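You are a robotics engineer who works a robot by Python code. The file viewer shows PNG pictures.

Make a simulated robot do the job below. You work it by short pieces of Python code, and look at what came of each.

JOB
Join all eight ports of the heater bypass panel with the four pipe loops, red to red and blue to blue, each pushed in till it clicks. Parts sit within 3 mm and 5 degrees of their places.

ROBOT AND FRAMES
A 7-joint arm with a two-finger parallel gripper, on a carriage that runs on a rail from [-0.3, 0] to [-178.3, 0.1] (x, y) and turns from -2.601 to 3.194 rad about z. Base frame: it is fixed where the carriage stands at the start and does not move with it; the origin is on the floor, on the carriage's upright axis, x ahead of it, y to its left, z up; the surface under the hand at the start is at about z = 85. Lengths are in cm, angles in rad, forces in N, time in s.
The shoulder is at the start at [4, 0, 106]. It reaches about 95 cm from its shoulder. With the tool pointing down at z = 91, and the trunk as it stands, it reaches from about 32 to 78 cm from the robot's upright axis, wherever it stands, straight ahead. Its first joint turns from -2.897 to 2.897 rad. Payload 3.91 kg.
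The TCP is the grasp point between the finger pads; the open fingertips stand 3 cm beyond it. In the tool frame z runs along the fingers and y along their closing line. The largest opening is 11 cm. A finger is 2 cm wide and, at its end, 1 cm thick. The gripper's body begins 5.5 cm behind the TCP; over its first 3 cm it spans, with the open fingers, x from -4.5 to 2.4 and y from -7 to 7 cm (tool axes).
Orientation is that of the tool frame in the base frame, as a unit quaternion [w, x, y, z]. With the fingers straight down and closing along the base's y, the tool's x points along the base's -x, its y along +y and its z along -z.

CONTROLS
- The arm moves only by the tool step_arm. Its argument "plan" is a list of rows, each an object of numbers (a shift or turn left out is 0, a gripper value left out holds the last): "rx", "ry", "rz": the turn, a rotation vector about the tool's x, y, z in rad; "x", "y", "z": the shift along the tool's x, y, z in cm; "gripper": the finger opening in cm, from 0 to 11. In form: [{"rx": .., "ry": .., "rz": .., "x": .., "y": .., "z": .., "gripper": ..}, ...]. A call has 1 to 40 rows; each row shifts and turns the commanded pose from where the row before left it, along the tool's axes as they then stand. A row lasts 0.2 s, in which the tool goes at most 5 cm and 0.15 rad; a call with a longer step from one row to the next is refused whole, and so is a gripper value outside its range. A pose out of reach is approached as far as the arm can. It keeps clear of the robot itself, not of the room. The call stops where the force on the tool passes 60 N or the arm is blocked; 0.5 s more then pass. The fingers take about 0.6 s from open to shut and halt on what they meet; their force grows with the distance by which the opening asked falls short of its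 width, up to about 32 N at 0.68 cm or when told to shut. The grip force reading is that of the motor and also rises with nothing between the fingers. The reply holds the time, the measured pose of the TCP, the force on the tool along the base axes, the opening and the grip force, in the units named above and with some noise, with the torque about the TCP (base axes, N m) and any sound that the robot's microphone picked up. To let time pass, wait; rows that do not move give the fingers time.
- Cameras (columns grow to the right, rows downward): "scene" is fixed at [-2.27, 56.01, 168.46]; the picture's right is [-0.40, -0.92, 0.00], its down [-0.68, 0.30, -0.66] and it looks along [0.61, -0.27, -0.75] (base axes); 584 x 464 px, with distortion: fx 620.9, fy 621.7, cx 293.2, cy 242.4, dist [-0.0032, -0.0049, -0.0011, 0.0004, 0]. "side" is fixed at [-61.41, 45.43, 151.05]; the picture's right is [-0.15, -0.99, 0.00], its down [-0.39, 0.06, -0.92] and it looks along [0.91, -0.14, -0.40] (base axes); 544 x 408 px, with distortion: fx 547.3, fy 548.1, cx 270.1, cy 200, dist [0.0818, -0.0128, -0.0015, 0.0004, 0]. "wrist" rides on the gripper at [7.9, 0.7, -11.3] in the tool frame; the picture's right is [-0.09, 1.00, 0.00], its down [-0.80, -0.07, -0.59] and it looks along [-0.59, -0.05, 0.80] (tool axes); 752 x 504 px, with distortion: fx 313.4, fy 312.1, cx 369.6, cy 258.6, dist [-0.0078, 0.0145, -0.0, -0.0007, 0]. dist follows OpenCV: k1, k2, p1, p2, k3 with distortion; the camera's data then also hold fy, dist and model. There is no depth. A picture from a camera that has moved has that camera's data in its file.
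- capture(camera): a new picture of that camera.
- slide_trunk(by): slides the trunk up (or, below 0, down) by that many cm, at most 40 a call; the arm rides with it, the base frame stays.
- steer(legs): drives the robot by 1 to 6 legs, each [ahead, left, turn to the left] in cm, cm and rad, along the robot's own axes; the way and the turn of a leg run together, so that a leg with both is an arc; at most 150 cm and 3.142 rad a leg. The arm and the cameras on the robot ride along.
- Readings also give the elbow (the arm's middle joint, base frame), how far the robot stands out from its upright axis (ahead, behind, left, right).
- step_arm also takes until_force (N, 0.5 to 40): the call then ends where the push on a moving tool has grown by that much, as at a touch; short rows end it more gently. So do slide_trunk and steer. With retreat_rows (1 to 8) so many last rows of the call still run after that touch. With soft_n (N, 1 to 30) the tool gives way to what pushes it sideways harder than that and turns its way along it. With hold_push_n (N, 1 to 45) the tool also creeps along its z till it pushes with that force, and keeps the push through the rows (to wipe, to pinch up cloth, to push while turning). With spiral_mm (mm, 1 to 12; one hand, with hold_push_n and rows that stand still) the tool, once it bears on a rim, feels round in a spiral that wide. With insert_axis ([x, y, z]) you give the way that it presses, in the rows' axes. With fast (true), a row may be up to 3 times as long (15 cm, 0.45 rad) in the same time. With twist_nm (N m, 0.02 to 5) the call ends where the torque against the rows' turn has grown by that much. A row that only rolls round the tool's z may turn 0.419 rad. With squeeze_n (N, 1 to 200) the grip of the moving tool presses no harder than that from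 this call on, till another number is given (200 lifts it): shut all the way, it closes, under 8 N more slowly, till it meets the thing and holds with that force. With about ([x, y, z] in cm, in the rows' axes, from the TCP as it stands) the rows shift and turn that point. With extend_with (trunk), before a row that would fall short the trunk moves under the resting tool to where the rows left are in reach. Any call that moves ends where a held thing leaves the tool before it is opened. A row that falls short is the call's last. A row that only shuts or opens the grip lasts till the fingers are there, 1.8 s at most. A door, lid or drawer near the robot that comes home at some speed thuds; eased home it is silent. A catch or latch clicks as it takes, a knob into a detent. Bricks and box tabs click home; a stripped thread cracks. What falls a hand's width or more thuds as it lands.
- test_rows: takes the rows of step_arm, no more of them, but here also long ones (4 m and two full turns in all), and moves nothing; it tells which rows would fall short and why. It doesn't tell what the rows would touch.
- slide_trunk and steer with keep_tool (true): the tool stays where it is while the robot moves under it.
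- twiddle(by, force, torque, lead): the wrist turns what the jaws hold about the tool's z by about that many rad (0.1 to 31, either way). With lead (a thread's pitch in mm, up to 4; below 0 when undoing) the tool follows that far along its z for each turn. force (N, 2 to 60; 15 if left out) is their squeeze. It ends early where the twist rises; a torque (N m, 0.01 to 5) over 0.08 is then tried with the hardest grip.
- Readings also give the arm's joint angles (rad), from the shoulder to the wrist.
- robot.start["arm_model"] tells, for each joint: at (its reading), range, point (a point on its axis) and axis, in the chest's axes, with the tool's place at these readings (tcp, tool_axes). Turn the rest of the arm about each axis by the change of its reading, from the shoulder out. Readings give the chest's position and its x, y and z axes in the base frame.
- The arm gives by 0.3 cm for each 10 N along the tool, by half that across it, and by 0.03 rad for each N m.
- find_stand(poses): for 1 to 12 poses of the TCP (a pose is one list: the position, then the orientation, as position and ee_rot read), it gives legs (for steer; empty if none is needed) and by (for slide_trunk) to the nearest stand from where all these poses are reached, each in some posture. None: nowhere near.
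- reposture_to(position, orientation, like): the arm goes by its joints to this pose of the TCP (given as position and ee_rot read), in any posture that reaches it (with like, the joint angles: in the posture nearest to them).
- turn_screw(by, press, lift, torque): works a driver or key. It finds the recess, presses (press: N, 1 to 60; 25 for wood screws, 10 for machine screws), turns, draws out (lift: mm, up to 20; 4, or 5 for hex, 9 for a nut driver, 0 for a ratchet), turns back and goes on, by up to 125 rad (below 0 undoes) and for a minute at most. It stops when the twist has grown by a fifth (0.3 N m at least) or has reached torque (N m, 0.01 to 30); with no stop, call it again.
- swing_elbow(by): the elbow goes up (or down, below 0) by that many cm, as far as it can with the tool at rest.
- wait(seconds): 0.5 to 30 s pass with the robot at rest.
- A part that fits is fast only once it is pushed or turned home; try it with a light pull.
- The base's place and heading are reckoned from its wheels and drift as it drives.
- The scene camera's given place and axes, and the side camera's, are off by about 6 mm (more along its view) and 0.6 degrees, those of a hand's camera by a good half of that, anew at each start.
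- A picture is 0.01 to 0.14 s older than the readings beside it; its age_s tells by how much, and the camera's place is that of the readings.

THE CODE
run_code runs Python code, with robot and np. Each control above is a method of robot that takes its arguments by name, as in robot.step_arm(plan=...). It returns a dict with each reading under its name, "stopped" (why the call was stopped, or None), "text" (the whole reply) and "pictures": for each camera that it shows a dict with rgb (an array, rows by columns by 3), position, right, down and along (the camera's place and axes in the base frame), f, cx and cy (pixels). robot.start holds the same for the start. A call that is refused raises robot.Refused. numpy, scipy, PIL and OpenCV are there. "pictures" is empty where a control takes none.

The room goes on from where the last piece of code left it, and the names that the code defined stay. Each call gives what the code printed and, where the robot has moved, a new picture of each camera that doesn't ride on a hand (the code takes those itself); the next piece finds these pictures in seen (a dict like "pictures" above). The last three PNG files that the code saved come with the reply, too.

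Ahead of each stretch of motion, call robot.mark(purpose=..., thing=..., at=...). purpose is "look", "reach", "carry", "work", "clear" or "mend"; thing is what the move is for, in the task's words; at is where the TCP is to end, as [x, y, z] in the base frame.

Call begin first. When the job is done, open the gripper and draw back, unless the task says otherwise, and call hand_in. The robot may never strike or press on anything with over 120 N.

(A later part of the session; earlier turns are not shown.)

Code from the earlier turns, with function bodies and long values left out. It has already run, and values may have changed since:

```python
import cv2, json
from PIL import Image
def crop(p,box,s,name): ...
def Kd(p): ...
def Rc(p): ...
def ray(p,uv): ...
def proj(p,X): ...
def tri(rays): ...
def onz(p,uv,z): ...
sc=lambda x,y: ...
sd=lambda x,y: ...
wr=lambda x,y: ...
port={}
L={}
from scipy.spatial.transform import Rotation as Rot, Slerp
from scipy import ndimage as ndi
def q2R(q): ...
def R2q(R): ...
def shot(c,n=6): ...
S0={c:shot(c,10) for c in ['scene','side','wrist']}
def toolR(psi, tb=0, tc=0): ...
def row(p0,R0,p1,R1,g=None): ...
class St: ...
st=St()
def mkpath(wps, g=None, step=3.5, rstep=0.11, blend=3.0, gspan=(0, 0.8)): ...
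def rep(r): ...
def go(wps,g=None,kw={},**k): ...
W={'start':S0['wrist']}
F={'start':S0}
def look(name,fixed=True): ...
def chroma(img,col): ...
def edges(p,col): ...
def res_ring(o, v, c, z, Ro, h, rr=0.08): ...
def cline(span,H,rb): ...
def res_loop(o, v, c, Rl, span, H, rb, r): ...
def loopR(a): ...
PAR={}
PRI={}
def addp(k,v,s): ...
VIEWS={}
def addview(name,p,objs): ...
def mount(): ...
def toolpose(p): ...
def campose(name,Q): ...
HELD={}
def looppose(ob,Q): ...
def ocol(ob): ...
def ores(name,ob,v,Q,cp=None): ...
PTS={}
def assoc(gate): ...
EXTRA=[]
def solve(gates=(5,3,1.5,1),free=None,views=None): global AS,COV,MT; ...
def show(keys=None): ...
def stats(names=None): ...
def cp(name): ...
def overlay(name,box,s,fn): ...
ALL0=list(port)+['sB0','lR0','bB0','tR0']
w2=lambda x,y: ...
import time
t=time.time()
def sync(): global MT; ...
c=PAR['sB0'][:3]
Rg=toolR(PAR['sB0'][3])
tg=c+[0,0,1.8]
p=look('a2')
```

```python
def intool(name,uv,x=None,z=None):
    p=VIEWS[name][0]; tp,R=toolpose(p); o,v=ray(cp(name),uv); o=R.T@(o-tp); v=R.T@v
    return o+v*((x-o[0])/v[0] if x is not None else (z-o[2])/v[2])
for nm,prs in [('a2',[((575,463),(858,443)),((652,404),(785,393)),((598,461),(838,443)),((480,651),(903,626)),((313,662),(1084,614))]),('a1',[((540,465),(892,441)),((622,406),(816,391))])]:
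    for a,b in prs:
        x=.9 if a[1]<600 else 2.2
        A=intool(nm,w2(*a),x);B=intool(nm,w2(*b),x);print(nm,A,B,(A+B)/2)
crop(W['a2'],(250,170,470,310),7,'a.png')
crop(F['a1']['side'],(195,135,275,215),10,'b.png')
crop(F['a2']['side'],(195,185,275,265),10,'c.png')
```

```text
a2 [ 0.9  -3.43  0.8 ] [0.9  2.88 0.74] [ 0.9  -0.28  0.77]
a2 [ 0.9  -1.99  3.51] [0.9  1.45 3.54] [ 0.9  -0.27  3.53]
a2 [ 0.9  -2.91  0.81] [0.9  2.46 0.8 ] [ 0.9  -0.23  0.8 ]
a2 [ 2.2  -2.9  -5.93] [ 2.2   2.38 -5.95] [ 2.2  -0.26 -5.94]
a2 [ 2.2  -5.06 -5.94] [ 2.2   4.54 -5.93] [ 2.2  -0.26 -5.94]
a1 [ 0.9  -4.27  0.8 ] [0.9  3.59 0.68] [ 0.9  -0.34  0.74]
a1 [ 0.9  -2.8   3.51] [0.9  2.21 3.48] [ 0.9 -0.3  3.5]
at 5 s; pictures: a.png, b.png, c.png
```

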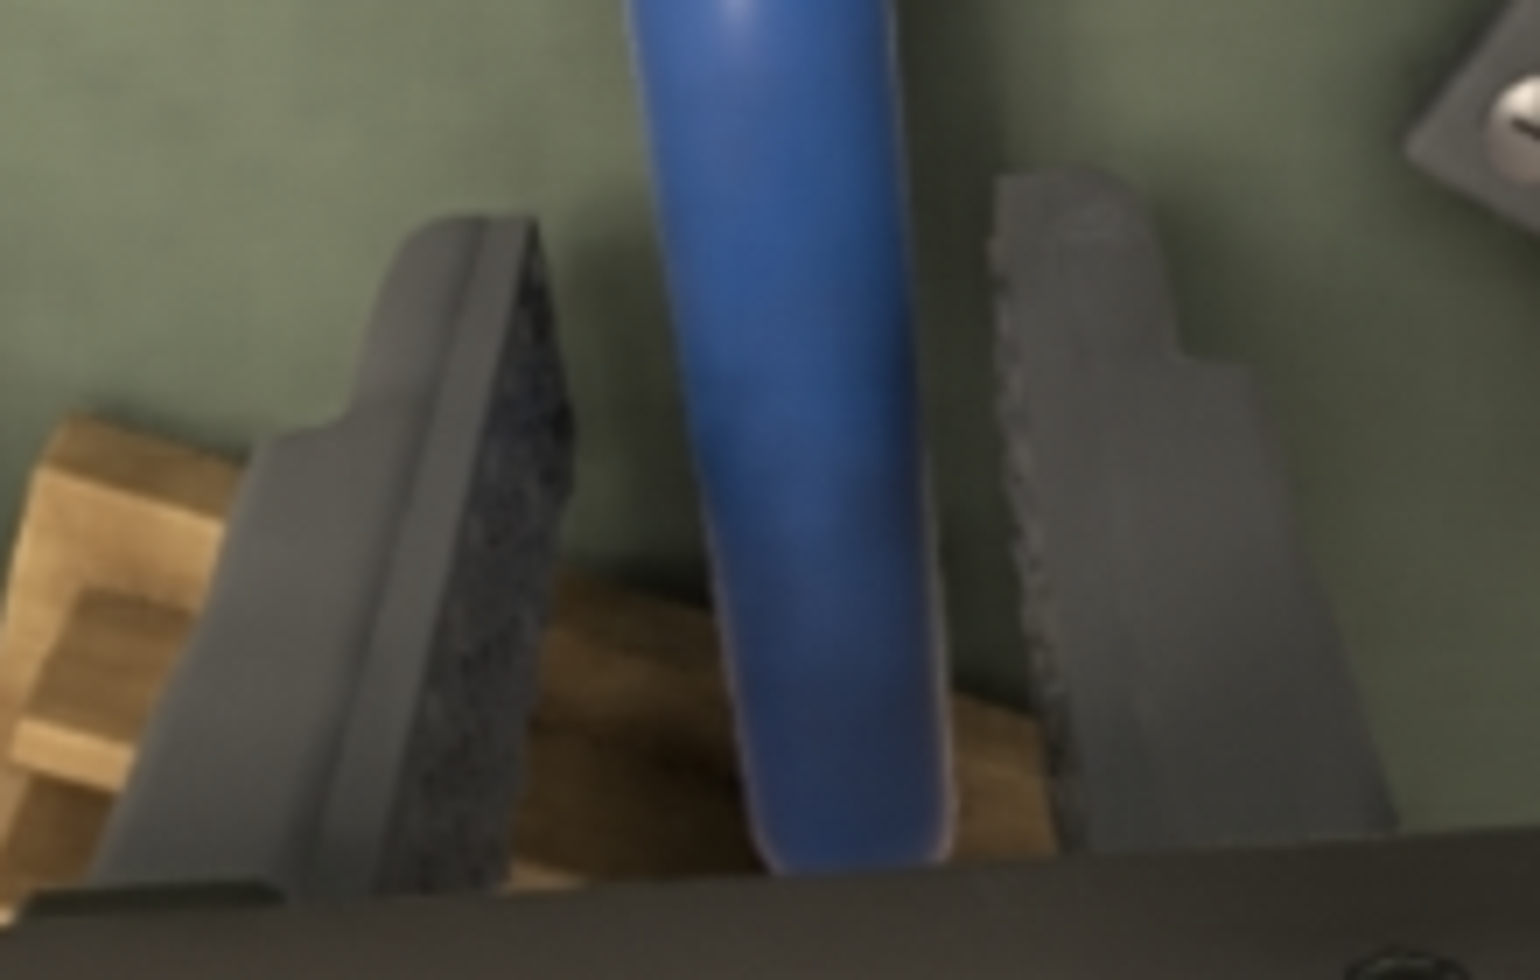

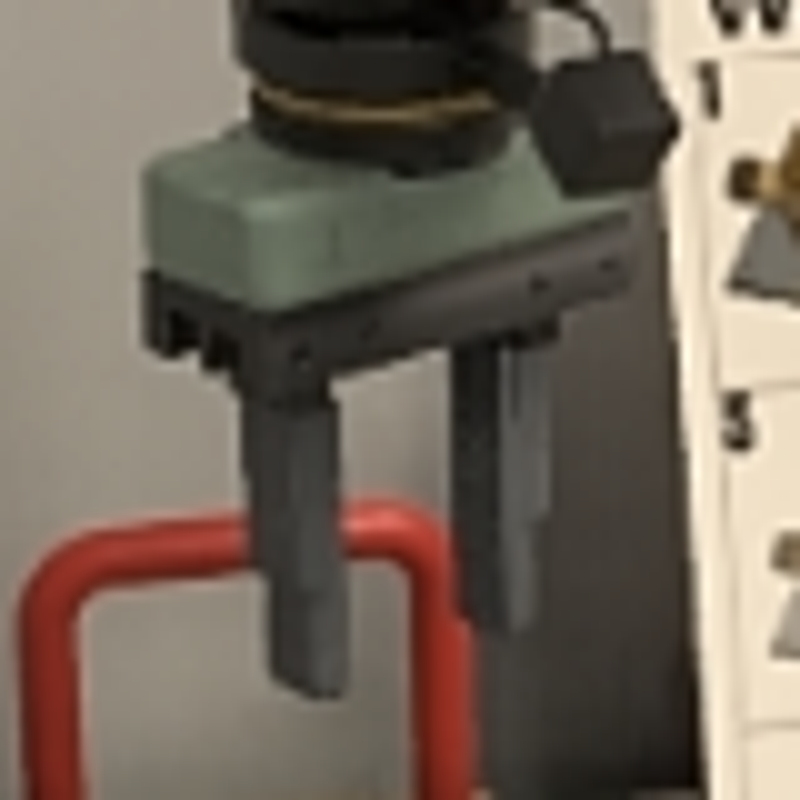

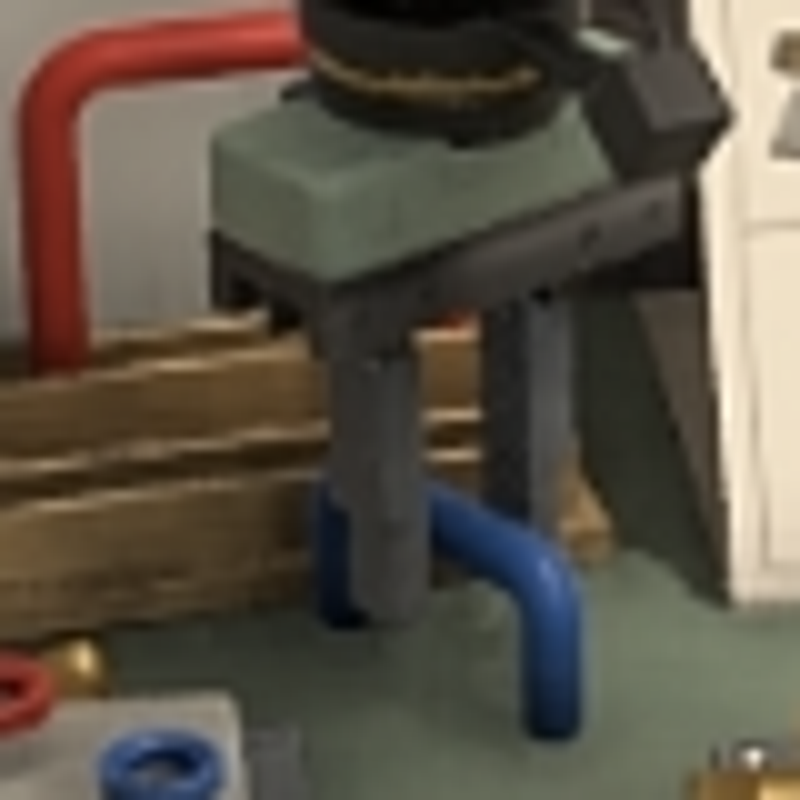

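```python
def gam(p,g=.6): return (255*(p['img']/255)**g).astype(np.uint8)
crop(gam(W['start']),(200,190,280,270),12,'a.png')
crop(gam(W['start']),(450,175,530,255),12,'b.png')
tp,R=toolpose(W['start'])
for s,ox,oy in((-1,200,190),(1,450,175)):
    for x in (1,-1): print(s,x,(proj(cp('start'),tp+R@[x,s*5.5,3])+.5-[ox,oy])*12)
```

```text
-1 1 [[670.01 241.95]]
-1 -1 [[802.89 633.42]]
1 1 [[301.07 212.03]]
1 -1 [[250.24 630.8 ]]
at 5 s; pictures: a.png, b.png
```

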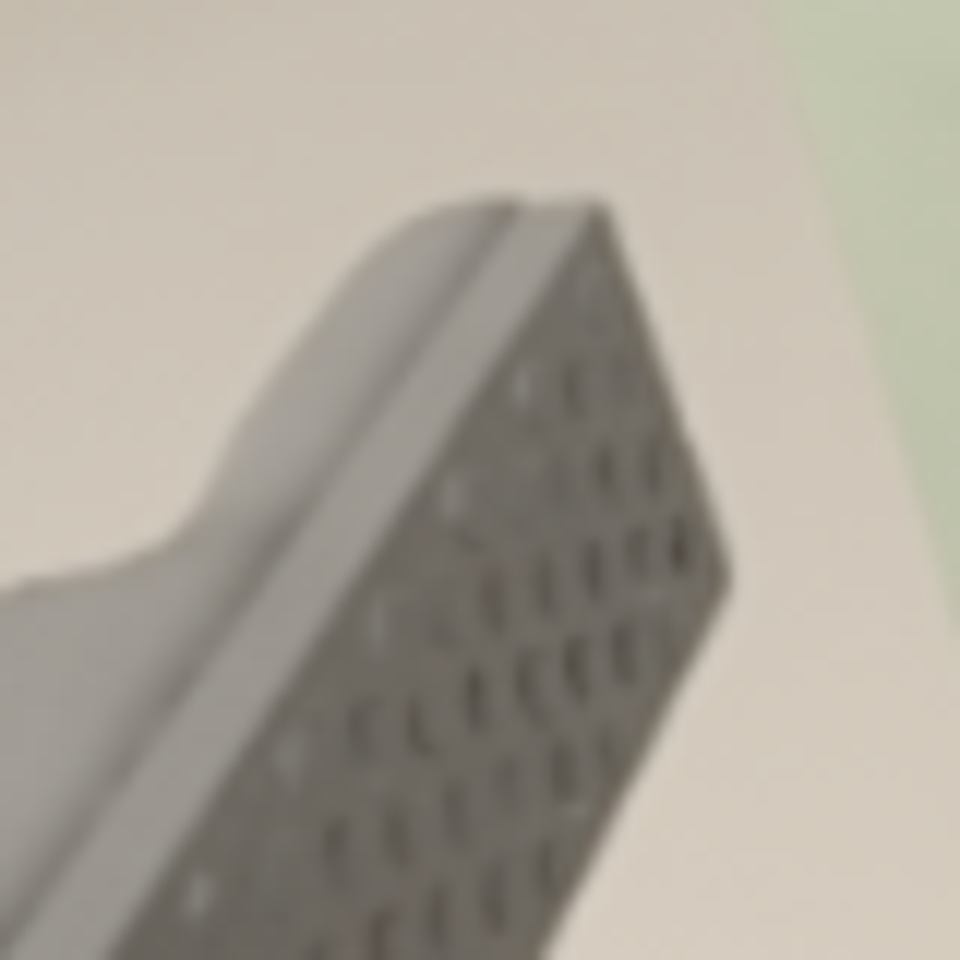

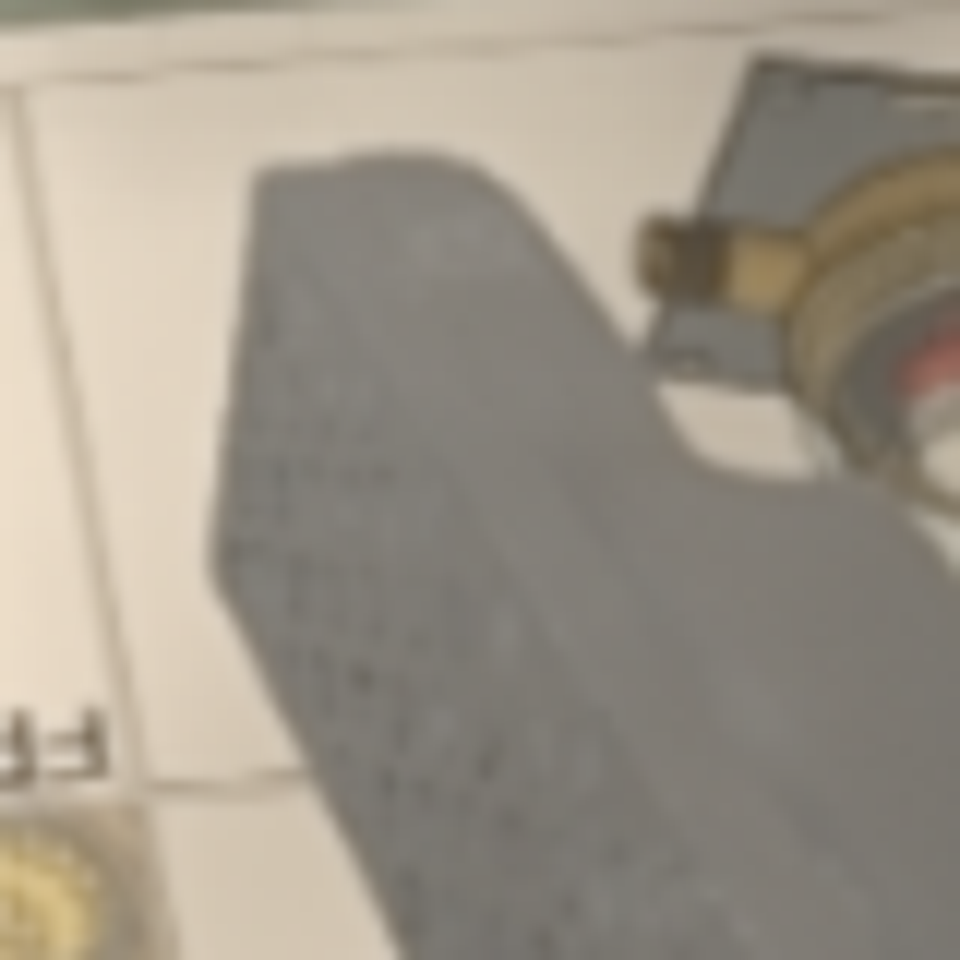

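```python
addp('pad',[.98,5.5,2.97],[.05,.04,.07])
pc=[((1,-1),(200+605/12-.5,190+199/12-.5)),((-1,-1),(200+736/12-.5,190+583/12-.5)),((1,1),(450+255/12-.5,175+166/12-.5)),((-1,1),(450+207/12-.5,175+573/12-.5))]
K_,d_=Kd(W['start']); pcn=[(s,cv2.undistortPoints(np.array([[u]],float),K_,d_)[0,0]) for s,u in pc]
def padres(Q):
    Rm,tm=MT; d=Q['wrist']; o=tm+Rm@d[:3]; R=Rm@cv2.Rodrigues(np.radians(d[3:]))[0]; out=[]
    for (sx,sy),n in pcn:
        x=R.T@(Q['pad']*[sx,sy,1]-o); out+=list((x[:2]/x[2]-n)*313)
    return np.array(out)
EXTRA.append((padres,['wrist','pad'],1/.5,5))
solve((3,1.5,1,1));show();print(padres(PAR));stats()
print('loop in tool',st.R.T@(PAR['sB0'][:3]-st.p))
for a,b in [((480,651),(903,626)),((313,662),(1084,614))]:
    A=intool('a2',w2(*a),2);B=intool('a2',w2(*b),2);print(A,B,(A+B)/2)
```

```text
scene [-0.11  0.14 -0.54 -0.21  0.36 -0.19] +- [0.24 0.26 0.21 0.14 0.13 0.12]
side [ 0.33 -0.03 -0.22 -0.08  0.27  0.04] +- [0.27 0.26 0.3  0.11 0.11 0.13]
wrist [ 0.32  0.18  0.02  0.04  0.4  -0.01] +- [0.03 0.05 0.11 0.11 0.1  0.08]
bias [-0.27 -0.21 -0.2 ] +- [0.05 0.04 0.07]
ring [89.28  1.39  0.57] +- [0.13 0.01 0.02]
tube [0.79] +- [0.01]
R1 [51.32 54.13] +- [0.06 0.07]
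R2 [51.42 45.63] +- [0.06 0.06]
R3 [40.87 45.65] +- [0.07 0.06]
R4 [38.27 54.17] +- [0.07 0.08]
B1 [47.29 41.93] +- [0.06 0.05]
B2 [47.3  57.96] +- [0.07 0.08]
B3 [42.08 50.15] +- [0.06 0.07]
B4 [42.1  58.17] +- [0.07 0.08]
dim_sB [8.05 4.03 1.17] +- [0.04 0.06 0.09]
dim_lR [13.03  6.4   1.85] +- [0.05 0.5  0.09]
dim_bB [16.06  8.5   1.86] +- [0.05 0.5  0.08]
dim_tR [10.54 10.6   1.87] +- [0.03 0.5  0.07]
sB0 [ 58.72  34.37  88.85 214.49  -0.12   0.47] +- [0.07 0.04 0.15 0.12 0.45 0.31]
lR0 [ 63.08  54.18  92.2  277.09   0.    -0.25] +- [0.1  0.08 0.15 0.27 0.05 2.3 ]
bB0 [ 70.32  54.58  94.29 277.02  -0.    -0.7 ] +- [0.12 0.08 0.16 0.24 0.05 1.88]
tR0 [ 72.37  38.14  96.39 277.19   0.    -0.12] +- [0.1  0.06 0.15 0.25 0.05 0.54]
v_start [ 0.01 -0.01 -0.01  0.03  0.05 -0.  ] +- [0.03 0.03 0.03 0.06 0.05 0.05]
v_a1 [-0.02  0.01  0.   -0.02 -0.05 -0.01] +- [0.02 0.03 0.03 0.05 0.05 0.05]
scr1 [55.09 39.04 85.09] +- [0.08 0.07 0.19]
signc [60.56 26.8  85.05] +- [0.08 0.05 0.17]
v_a2 [ 0.   -0.01  0.   -0.01  0.01 -0.02] +- [0.02 0.03 0.03 0.05 0.05 0.05]
pad [0.96 5.51 2.98] +- [0.01 0.04 0.07]
[-0.   -0.19  0.09 -0.27 -0.    0.2   0.08  0.37]
scene0 R1:50/0.16 R2:48/0.15 R3:52/0.20 R4:56/0.14 lR0:214/0.13 tR0:239/0.17 B1:47/0.21 B2:51/0.17 B3:52/0.17 B4:55/0.13 sB0:134/0.19 bB0:278/0.13
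side0 R1:27/0.23 R2:28/0.23 R3:29/0.18 R4:32/0.14 lR0:154/0.14 tR0:180/0.10 B1:26/0.24 B2:28/0.15 B3:29/0.14 B4:30/0.17 sB0:91/0.23 bB0:198/0.11
start tR0:114/0.17 sB0:108/0.16
a1 R1:50/0.26 R2:56/0.37 B1:71/0.27 B2:55/0.13 B3:62/0.21 sB0:129/0.22
a2 R1:36/0.13 R2:91/0.13 B1:108/0.17 sB0:158/0.43
loop in tool [-0.38  0.21  1.71]
[ 2.   -2.65 -6.04] [ 2.    2.57 -6.05] [ 2.   -0.04 -6.04]
[ 2.   -4.79 -6.05] [ 2.    4.72 -6.03] [ 2.   -0.03 -6.04]
at 5 s; pictures: none, as the robot has not moved
```

```python
d=np.array([-.36,.23,-.05])
robot.mark(purpose='reach',thing='small blue pipe loop',at=(st.p+st.R@d).tolist())
r=robot.step_arm(plan=[dict(x=d[0],y=d[1],z=d[2],gripper=2.8),dict(gripper=2.2),dict(gripper=1.6),dict(gripper=0)])
st.p=st.p+st.R@d; st.g=0; rep(r)
p=look('a3'); sync()
addp('sB1',PAR['sB0'],[2,2,2,5,3,3])
addview('a3',p,list(port)+['sB1']); solve((5,2,1)); show(['wrist','sB0','sB1','v_a3']); stats(['a3'])
print('loop in tool',st.R.T@(PAR['sB1'][:3]-st.p))
overlay('a3',(0,0,752,504),2,'w.png')
```

```text
t 6.8 pos [58.72 34.31 90.56] err [ 0.02 -0.07 -0.05] rot err deg [0.13 0.11 0.06] F [-0.9, 0.0, 0.8] T [0.02, 0.02, 0.01] gap 1.47 28.9 stopped None
    mean force: [0.1, -0.08, -0.09] | joint angles: [-0.506, 0.899, 0.098, 1.227, -0.091, 1.021, 0.017] | elbow: [31.85, 16.03, 126.77] | joints allow a turn about the tool's z of: [3.491, -3.491] | chest position: [-0.06, -0.0, 105.92]
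measured [58.77 34.3  90.46] d [ 0.07 -0.08 -0.16] [-0.    0.1   0.01]
wrist [ 0.37  0.17  0.   -0.02  0.29 -0.05] +- [0.03 0.05 0.11 0.1  0.09 0.08]
sB0 [ 58.77  34.36  88.75 214.42  -0.19   0.71] +- [0.07 0.04 0.14 0.12 0.44 0.29]
sB1 [ 58.75  34.34  88.74 214.18  -0.19   0.6 ] +- [0.09 0.05 0.15 0.21 1.13 0.65]
v_a3 [ 0.06  0.04 -0.04 -0.03  0.09  0.04] +- [0.02 0.02 0.02 0.05 0.05 0.05]
a3 R1:38/0.13 R2:93/0.13 B1:110/0.20 sB1:135/0.59
loop in tool [-0.01  0.05  1.71]
at 7 s; pictures: scene, side, w.png
```

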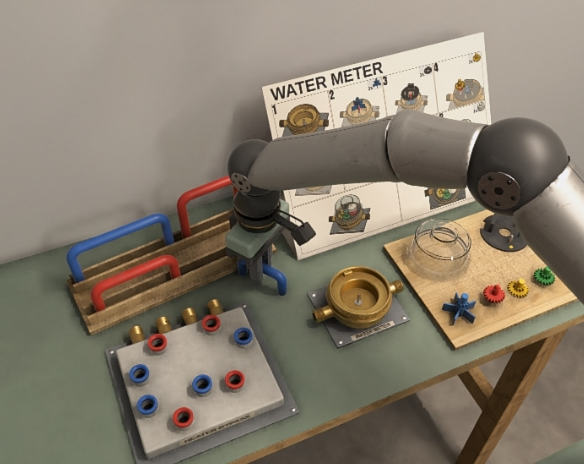

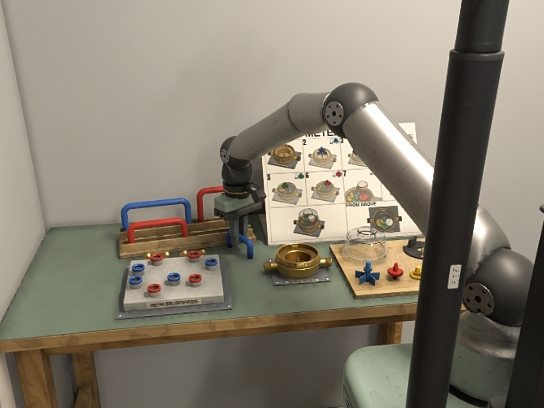

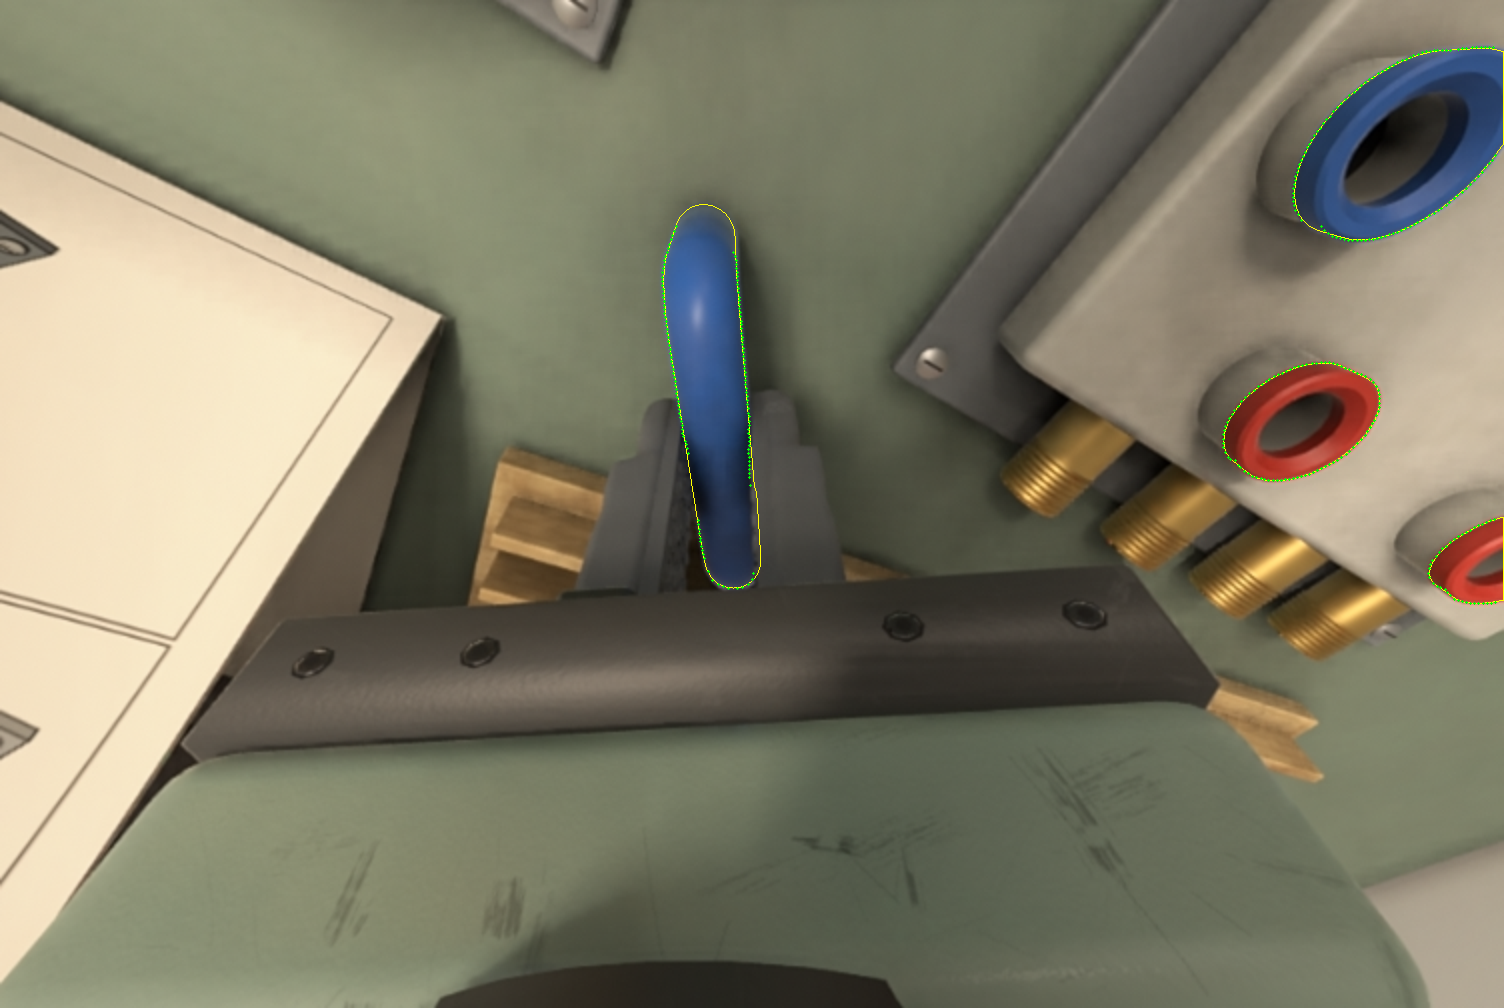

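```python
for k in PAR:
    if k.startswith('v_'): PRI[k]=(np.zeros(6),np.array([.06]*3+[.12]*3))
def addview(name,p,objs):
    VIEWS[name]=(p,objs)
    if p['cam']=='wrist' and 'v_'+name not in PAR: addp('v_'+name,np.zeros(6),[.06]*3+[.12]*3)
solve((1,1)); show(['wrist','B3','B4','ring','sB1'])
def goal(a,b):
    # tool x points from b to a
    d=PAR[a]-PAR[b]; return (PAR[a]+PAR[b])/2,np.degrees(np.arctan2(d[1],d[0]))%360,np.linalg.norm(d)
c,psi,sp=goal('B3','B4'); print(c,psi,sp)
tg=np.r_[c,PAR['ring'][0]+1.2+4.1+1.7]
robot.mark(purpose='carry',thing='small blue pipe loop',at=[float(c[0]),float(c[1]),93.0])
go([(st.p+[0,0,8.5],toolR(220)),(tg+[1,-1,2.5],toolR(psi)),(tg,toolR(psi))],step=3,blend=2.5)
p=look('a4'); sync()
addp('sB2',np.r_[st.p-[0,0,1.7],psi,0,0],[2,2,2,5,3,3])
addview('a4',p,list(port)+['sB2']);addview('a4s',F['a4']['scene'],['sB2']);addview('a4d',F['a4']['side'],['sB2'])
solve((4,2,1,1)); show(['wrist','ring','B3','B4','dim_sB','sB2','v_a4']); stats(['a4','a4s','a4d']); print(goal('B3','B4'))
overlay('a4',(0,0,752,504),2,'w.png');overlay('a4s',(80,300,280,464),5,'a.png');overlay('a4d',(100,210,240,330),7,'b.png')
```

```text
wrist [ 0.37  0.16  0.02 -0.04  0.28  0.02] +- [0.04 0.05 0.11 0.13 0.12 0.09]
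B3 [42.15 50.14] +- [0.07 0.08]
B4 [42.17 58.15] +- [0.08 0.09]
ring [89.22  1.4   0.57] +- [0.13 0.01 0.01]
sB1 [ 58.73  34.35  88.81 214.31  -0.2    0.26] +- [0.09 0.06 0.15 0.2  1.03 0.65]
[42.16 54.14] 269.851374303109 8.015768145302252
t 9.9 pos [42.14 54.04 96.21] err [-0.02 -0.1  -0.01] rot err deg [-0.   -0.16 -0.01] F [0.4, 0.4, 0.2] T [0.02, -0.01, -0.01] gap 1.47 28.9 stopped None
    joint angles: [-0.794, 0.892, 0.319, 1.107, -0.269, 1.178, -0.464] | elbow: [25.42, 23.41, 126.97] | joints allow a turn about the tool's z of: [3.84, -2.793] | chest position: [-0.06, -0.01, 105.92]
measured [42.11 54.09 96.36] d [-0.05 -0.05  0.14] [ 0.18 -0.02 -0.05]
wrist [ 0.33  0.13  0.01 -0.03  0.37  0.02] +- [0.03 0.05 0.11 0.11 0.08 0.08]
ring [89.25  1.4   0.57] +- [0.12 0.01 0.01]
B3 [42.09 50.12] +- [0.05 0.06]
B4 [42.11 58.13] +- [0.06 0.08]
dim_sB [8.05 4.04 1.14] +- [0.03 0.05 0.06]
sB2 [ 42.16  54.04  94.63 269.87   0.27   0.11] +- [0.05 0.07 0.12 0.17 0.51 0.7 ]
v_a4 [-0.04 -0.03  0.04  0.01 -0.02 -0.04] +- [0.05 0.05 0.04 0.1  0.1  0.08]
a4 R1:60/0.32 R2:68/0.23 R3:49/0.14 R4:58/0.41 B2:35/0.25 B3:54/0.19 sB2:115/0.16
a4s sB2:77/0.33
a4d sB2:102/0.18
(array([42.1 , 54.13]), np.float64(269.8534823325418), np.float64(8.01536872198493))
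at 10 s; pictures: scene, side, w.png, a.png, b.png
```

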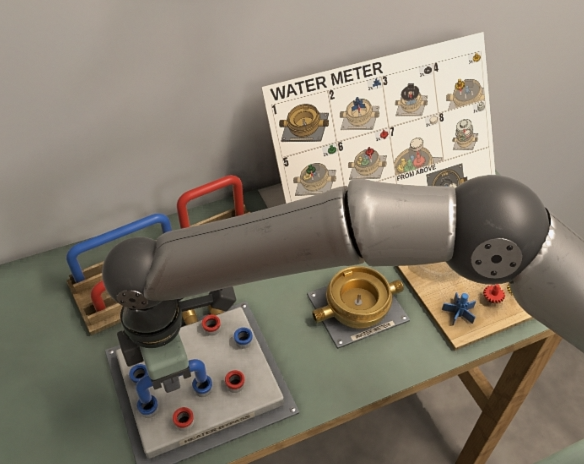

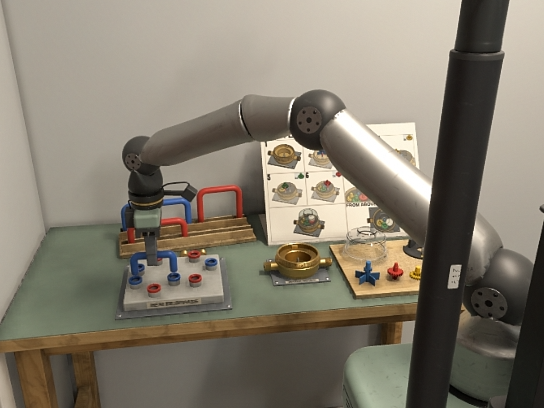

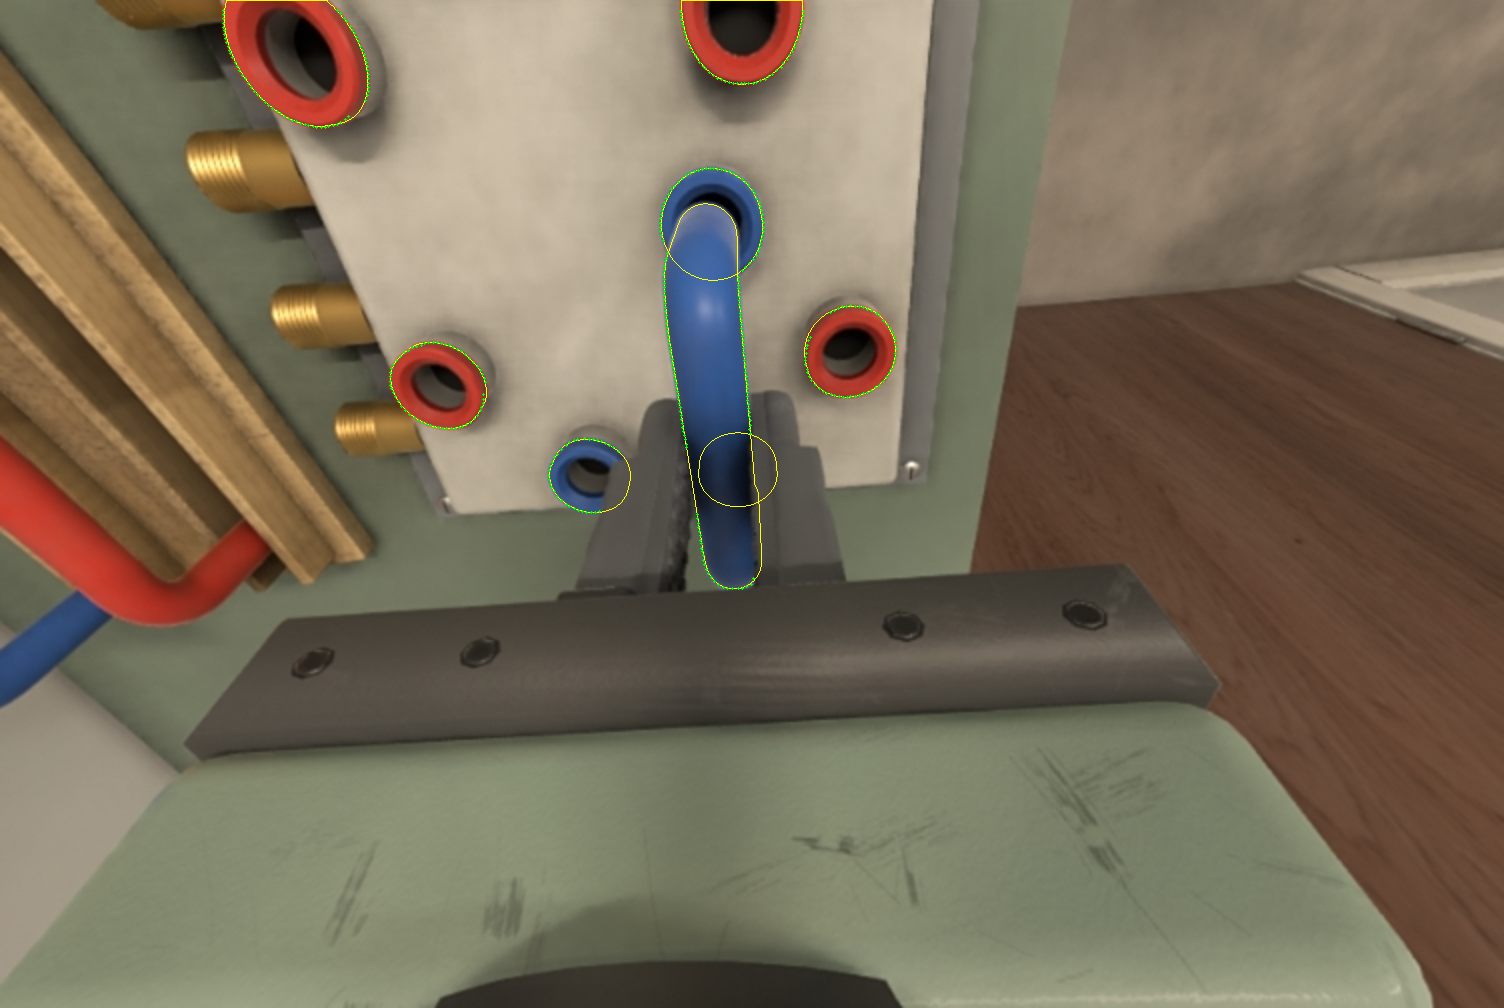

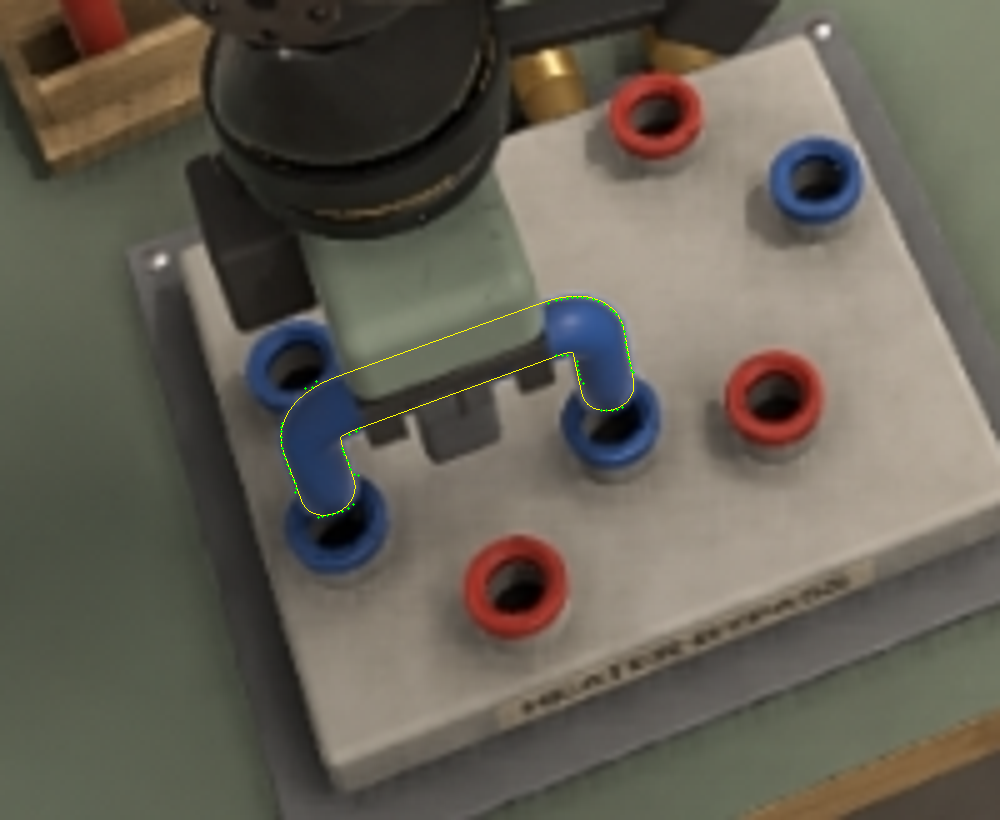

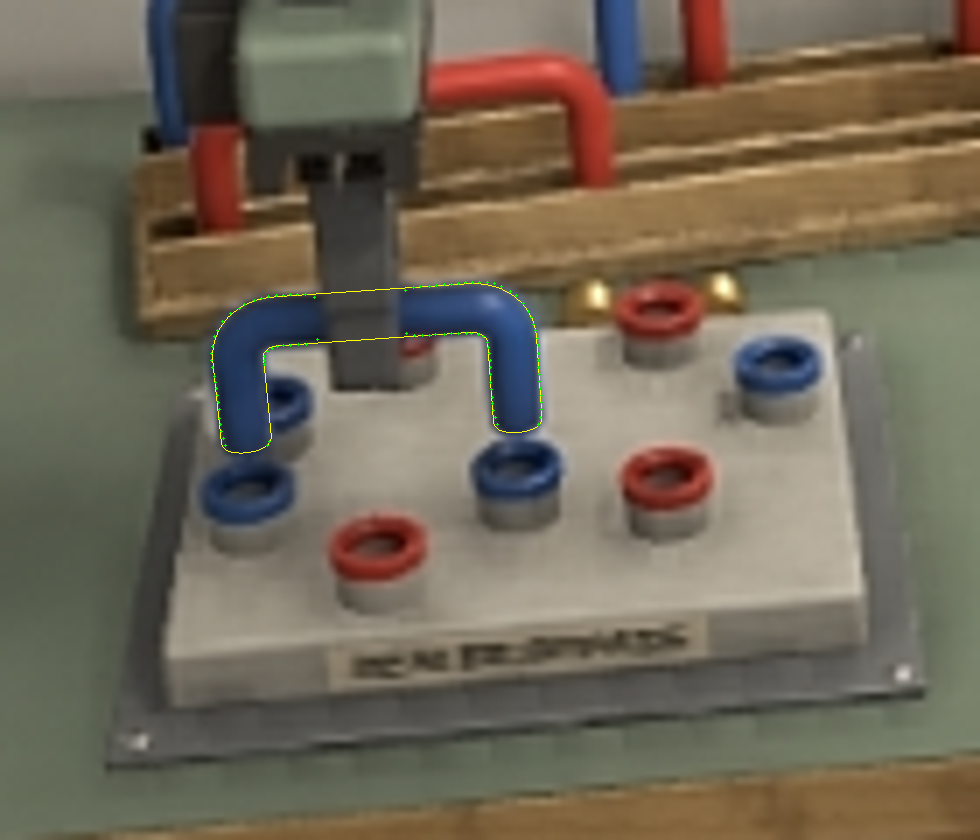

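```python
def rel(ds,g=None,**kw):
    rows=[]
    for d in ds:
        t=st.R.T@np.array(d,float); o=dict(x=float(t[0]),y=float(t[1]),z=float(t[2]))
        if g is not None:o['gripper']=g
        rows.append(o)
    r=robot.step_arm(plan=rows,**kw); st.p=st.p+np.sum(ds,0)
    if g is not None: st.g=g
    rep(r)
    if r['stopped']: st.p=np.array(r['position'])
    return r
robot.mark(purpose='work',thing='small blue pipe loop',at=[42.1,54.13,92.8])
r=rel([(-.03,.04,-.5)]*2+[(0,0,-.3)]*2+[(0,0,-.2)]*10,until_force=14)
p=look('a5')
crop(F['a5']['side'],(100,210,240,330),7,'b.png')
```

```text
t 13.4 pos [42.11 54.23 93.28] err [0.06 0.06 0.52] rot err deg [-0.26 -0.06  0.28] F [0.2, 0.3, 3.6] T [-0.04, 0.01, -0.01] gap 1.47 28.2 stopped stopped in row 14: the force on the tool changed by as much as was asked; the commanded pose now lies on the row's line, as far along as the tool got
    joint angles: [-0.798, 0.929, 0.314, 1.121, -0.278, 1.133, -0.463] | elbow: [25.8, 24.13, 125.64] | joints allow a turn about the tool's z of: [4.014, -2.793] | chest position: [-0.07, -0.01, 105.91] | heard: snap | stopped in row 14: the force on the tool changed by as much as was asked; the commanded pose now lies on the row's line, as far along as the tool got
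at 13 s; pictures: scene, side, w.png, b.png
```

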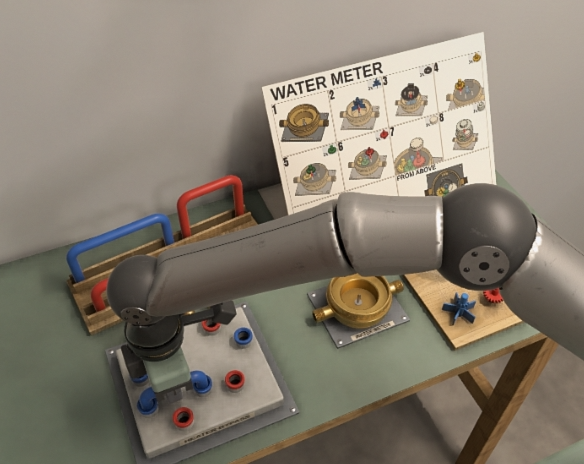

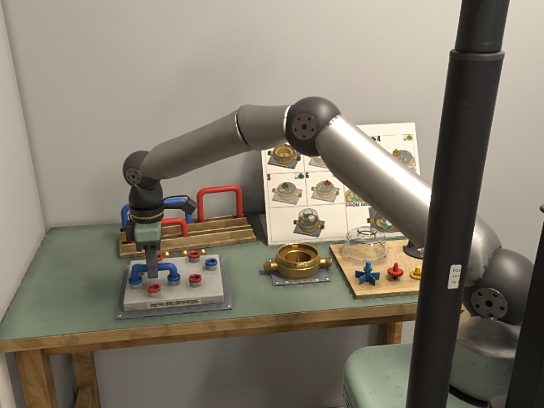

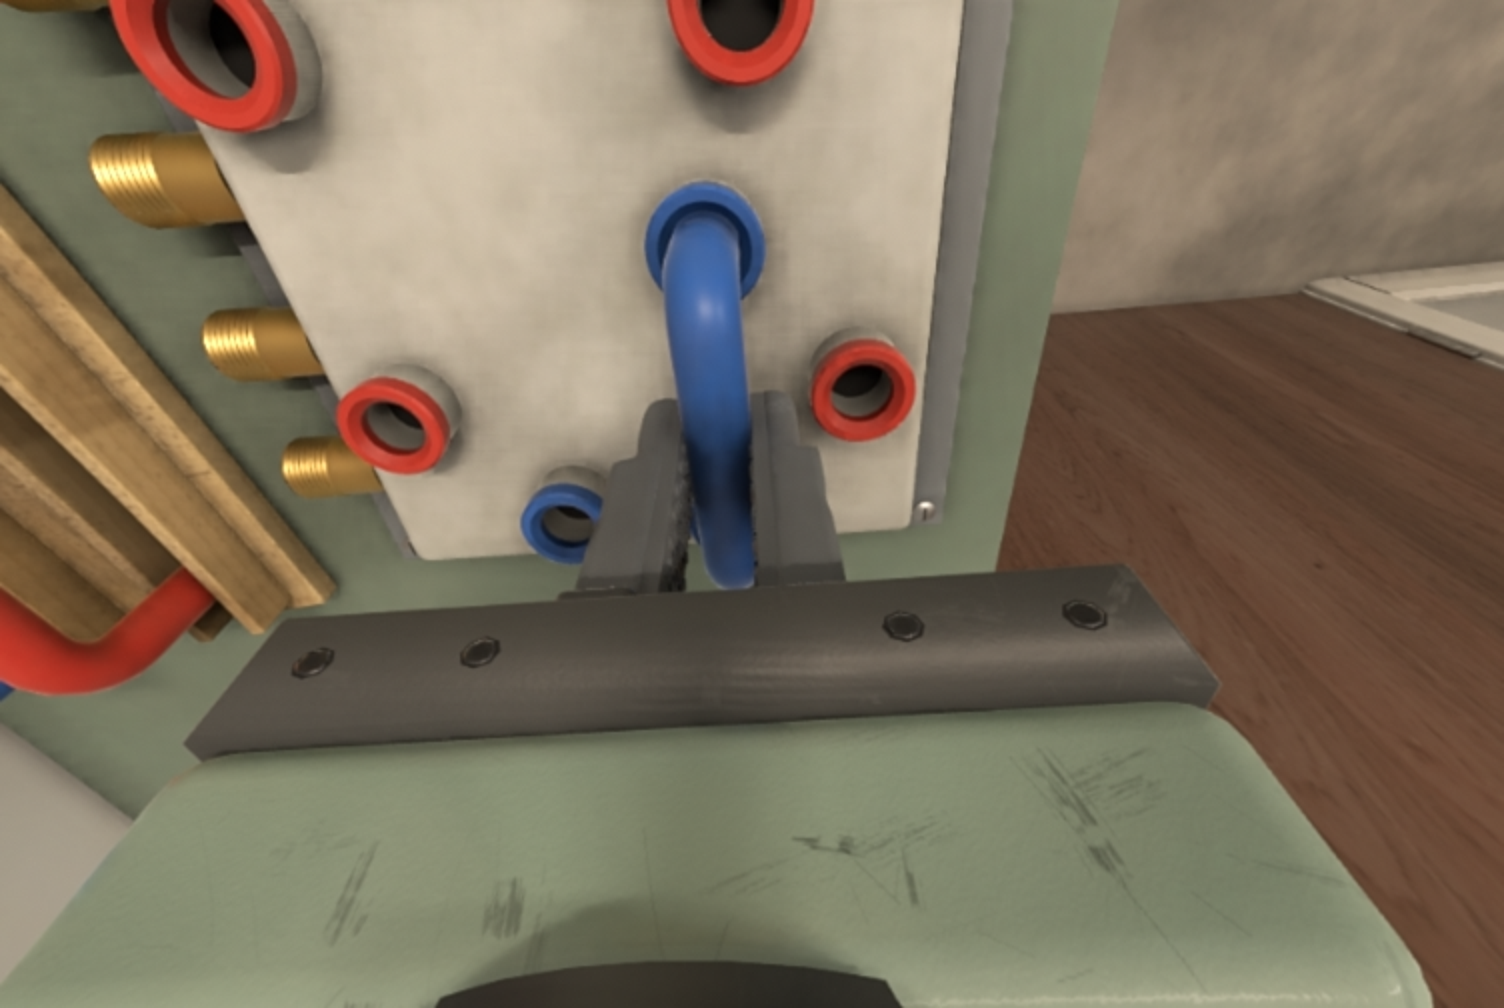

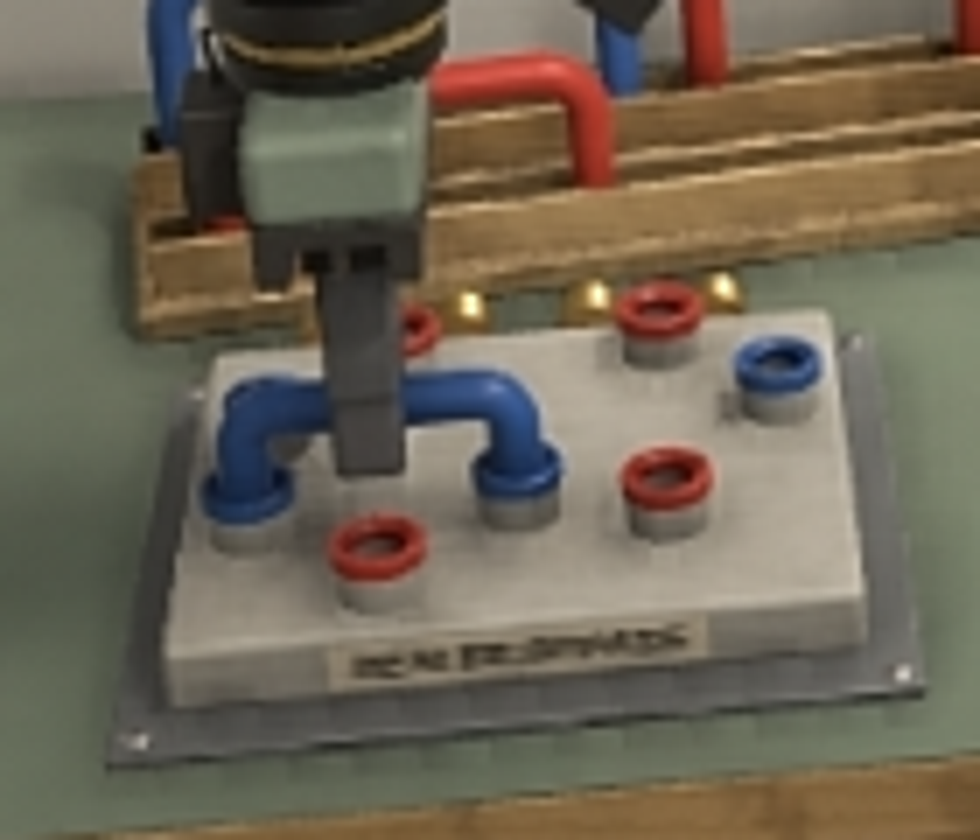

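```python
def fitloop(name,key,init,others=(),gates=(4,2,1,1),fixed=('scene','side'),sig=[1,1,1,3,3,3]):
    addp(key,init,sig); objs=list(port)+list(others)+[key]
    addview(name,W[name],objs); vs=[name]
    for c in fixed:
        addview(name+c,F[name][c],objs); vs.append(name+c)
    solve(gates,free=[key,'v_'+name],views=vs); show([key,'v_'+name]); stats(vs)
fitloop('a5','sB3',[42.1,54.13,91.55,269.9,0,0])
r=rel([(0,0,-.15)]*6,until_force=18)
r=rel([(0,0,.12)]*4,until_force=10)
p=look('a6'); fitloop('a6','sB4',PAR['sB3'])
crop(F['a6']['side'],(100,210,240,330),7,'b.png')
```

```text
sB3 [ 42.09  54.15  91.69 270.15  -0.17  -1.37] +- [0.01 0.04 0.02 0.17 0.62 0.79]
v_a5 [-0.02 -0.01  0.09  0.    0.06  0.05] +- [0.02 0.02 0.01 0.07 0.07 0.04]
a5 R1:68/0.21 R2:77/0.22 R3:52/0.19 R4:63/0.27 B2:40/0.29 B3:70/0.29 sB3:93/0.25
a5scene R2:26/0.21 R3:52/0.21 R4:56/0.14 B1:47/0.20 B2:13/0.25 B3:33/0.18 B4:34/0.23 sB3:37/0.21
a5side R1:10/0.16 R2:28/0.23 R3:29/0.20 R4:32/0.23 B1:26/0.23 B2:14/0.17 B3:14/0.22 B4:15/0.24 sB3:59/0.17
t 14.9 pos [42.1  54.23 93.27] err [-0.01  0.    0.89] rot err deg [-0.26 -0.22  0.36] F [0.5, -2.9, 20.0] T [-0.12, 0.01, 0.01] gap 1.47 28.7 stopped None
    joint angles: [-0.799, 0.93, 0.312, 1.121, -0.281, 1.129, -0.461] | elbow: [25.76, 23.93, 125.91] | joints allow a turn about the tool's z of: [4.014, -2.793] | chest position: [-0.02, -0.16, 105.93]
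t 15.9 pos [42.11 54.23 93.27] err [0.   0.   0.41] rot err deg [-0.26 -0.06  0.36] F [0.8, -2.0, 9.7] T [0.05, -0.06, 0.04] gap 1.47 28.3 stopped None
    joint angles: [-0.799, 0.929, 0.312, 1.122, -0.279, 1.127, -0.461] | elbow: [25.87, 24.3, 126.0] | joints allow a turn about the tool's z of: [4.014, -2.793] | chest position: [0.01, -0.11, 105.9]
sB4 [ 42.09  54.15  91.69 270.15  -0.17  -1.43] +- [0.01 0.04 0.02 0.17 0.62 0.79]
v_a6 [-0.08 -0.06  0.02 -0.01 -0.02  0.03] +- [0.02 0.02 0.01 0.07 0.07 0.04]
a6 R1:68/0.25 R2:75/0.20 R3:52/0.20 R4:66/0.33 B2:41/0.27 B3:67/0.29 sB4:90/0.23
a6scene R2:24/0.19 R3:52/0.21 R4:56/0.14 B1:47/0.20 B2:14/0.22 B3:33/0.20 B4:33/0.22 sB4:37/0.20
a6side R1:9/0.14 R2:28/0.23 R3:29/0.19 R4:32/0.21 B1:26/0.24 B2:14/0.19 B3:13/0.24 B4:15/0.25 sB4:60/0.20
at 16 s; pictures: scene, side, w.png, b.png
```

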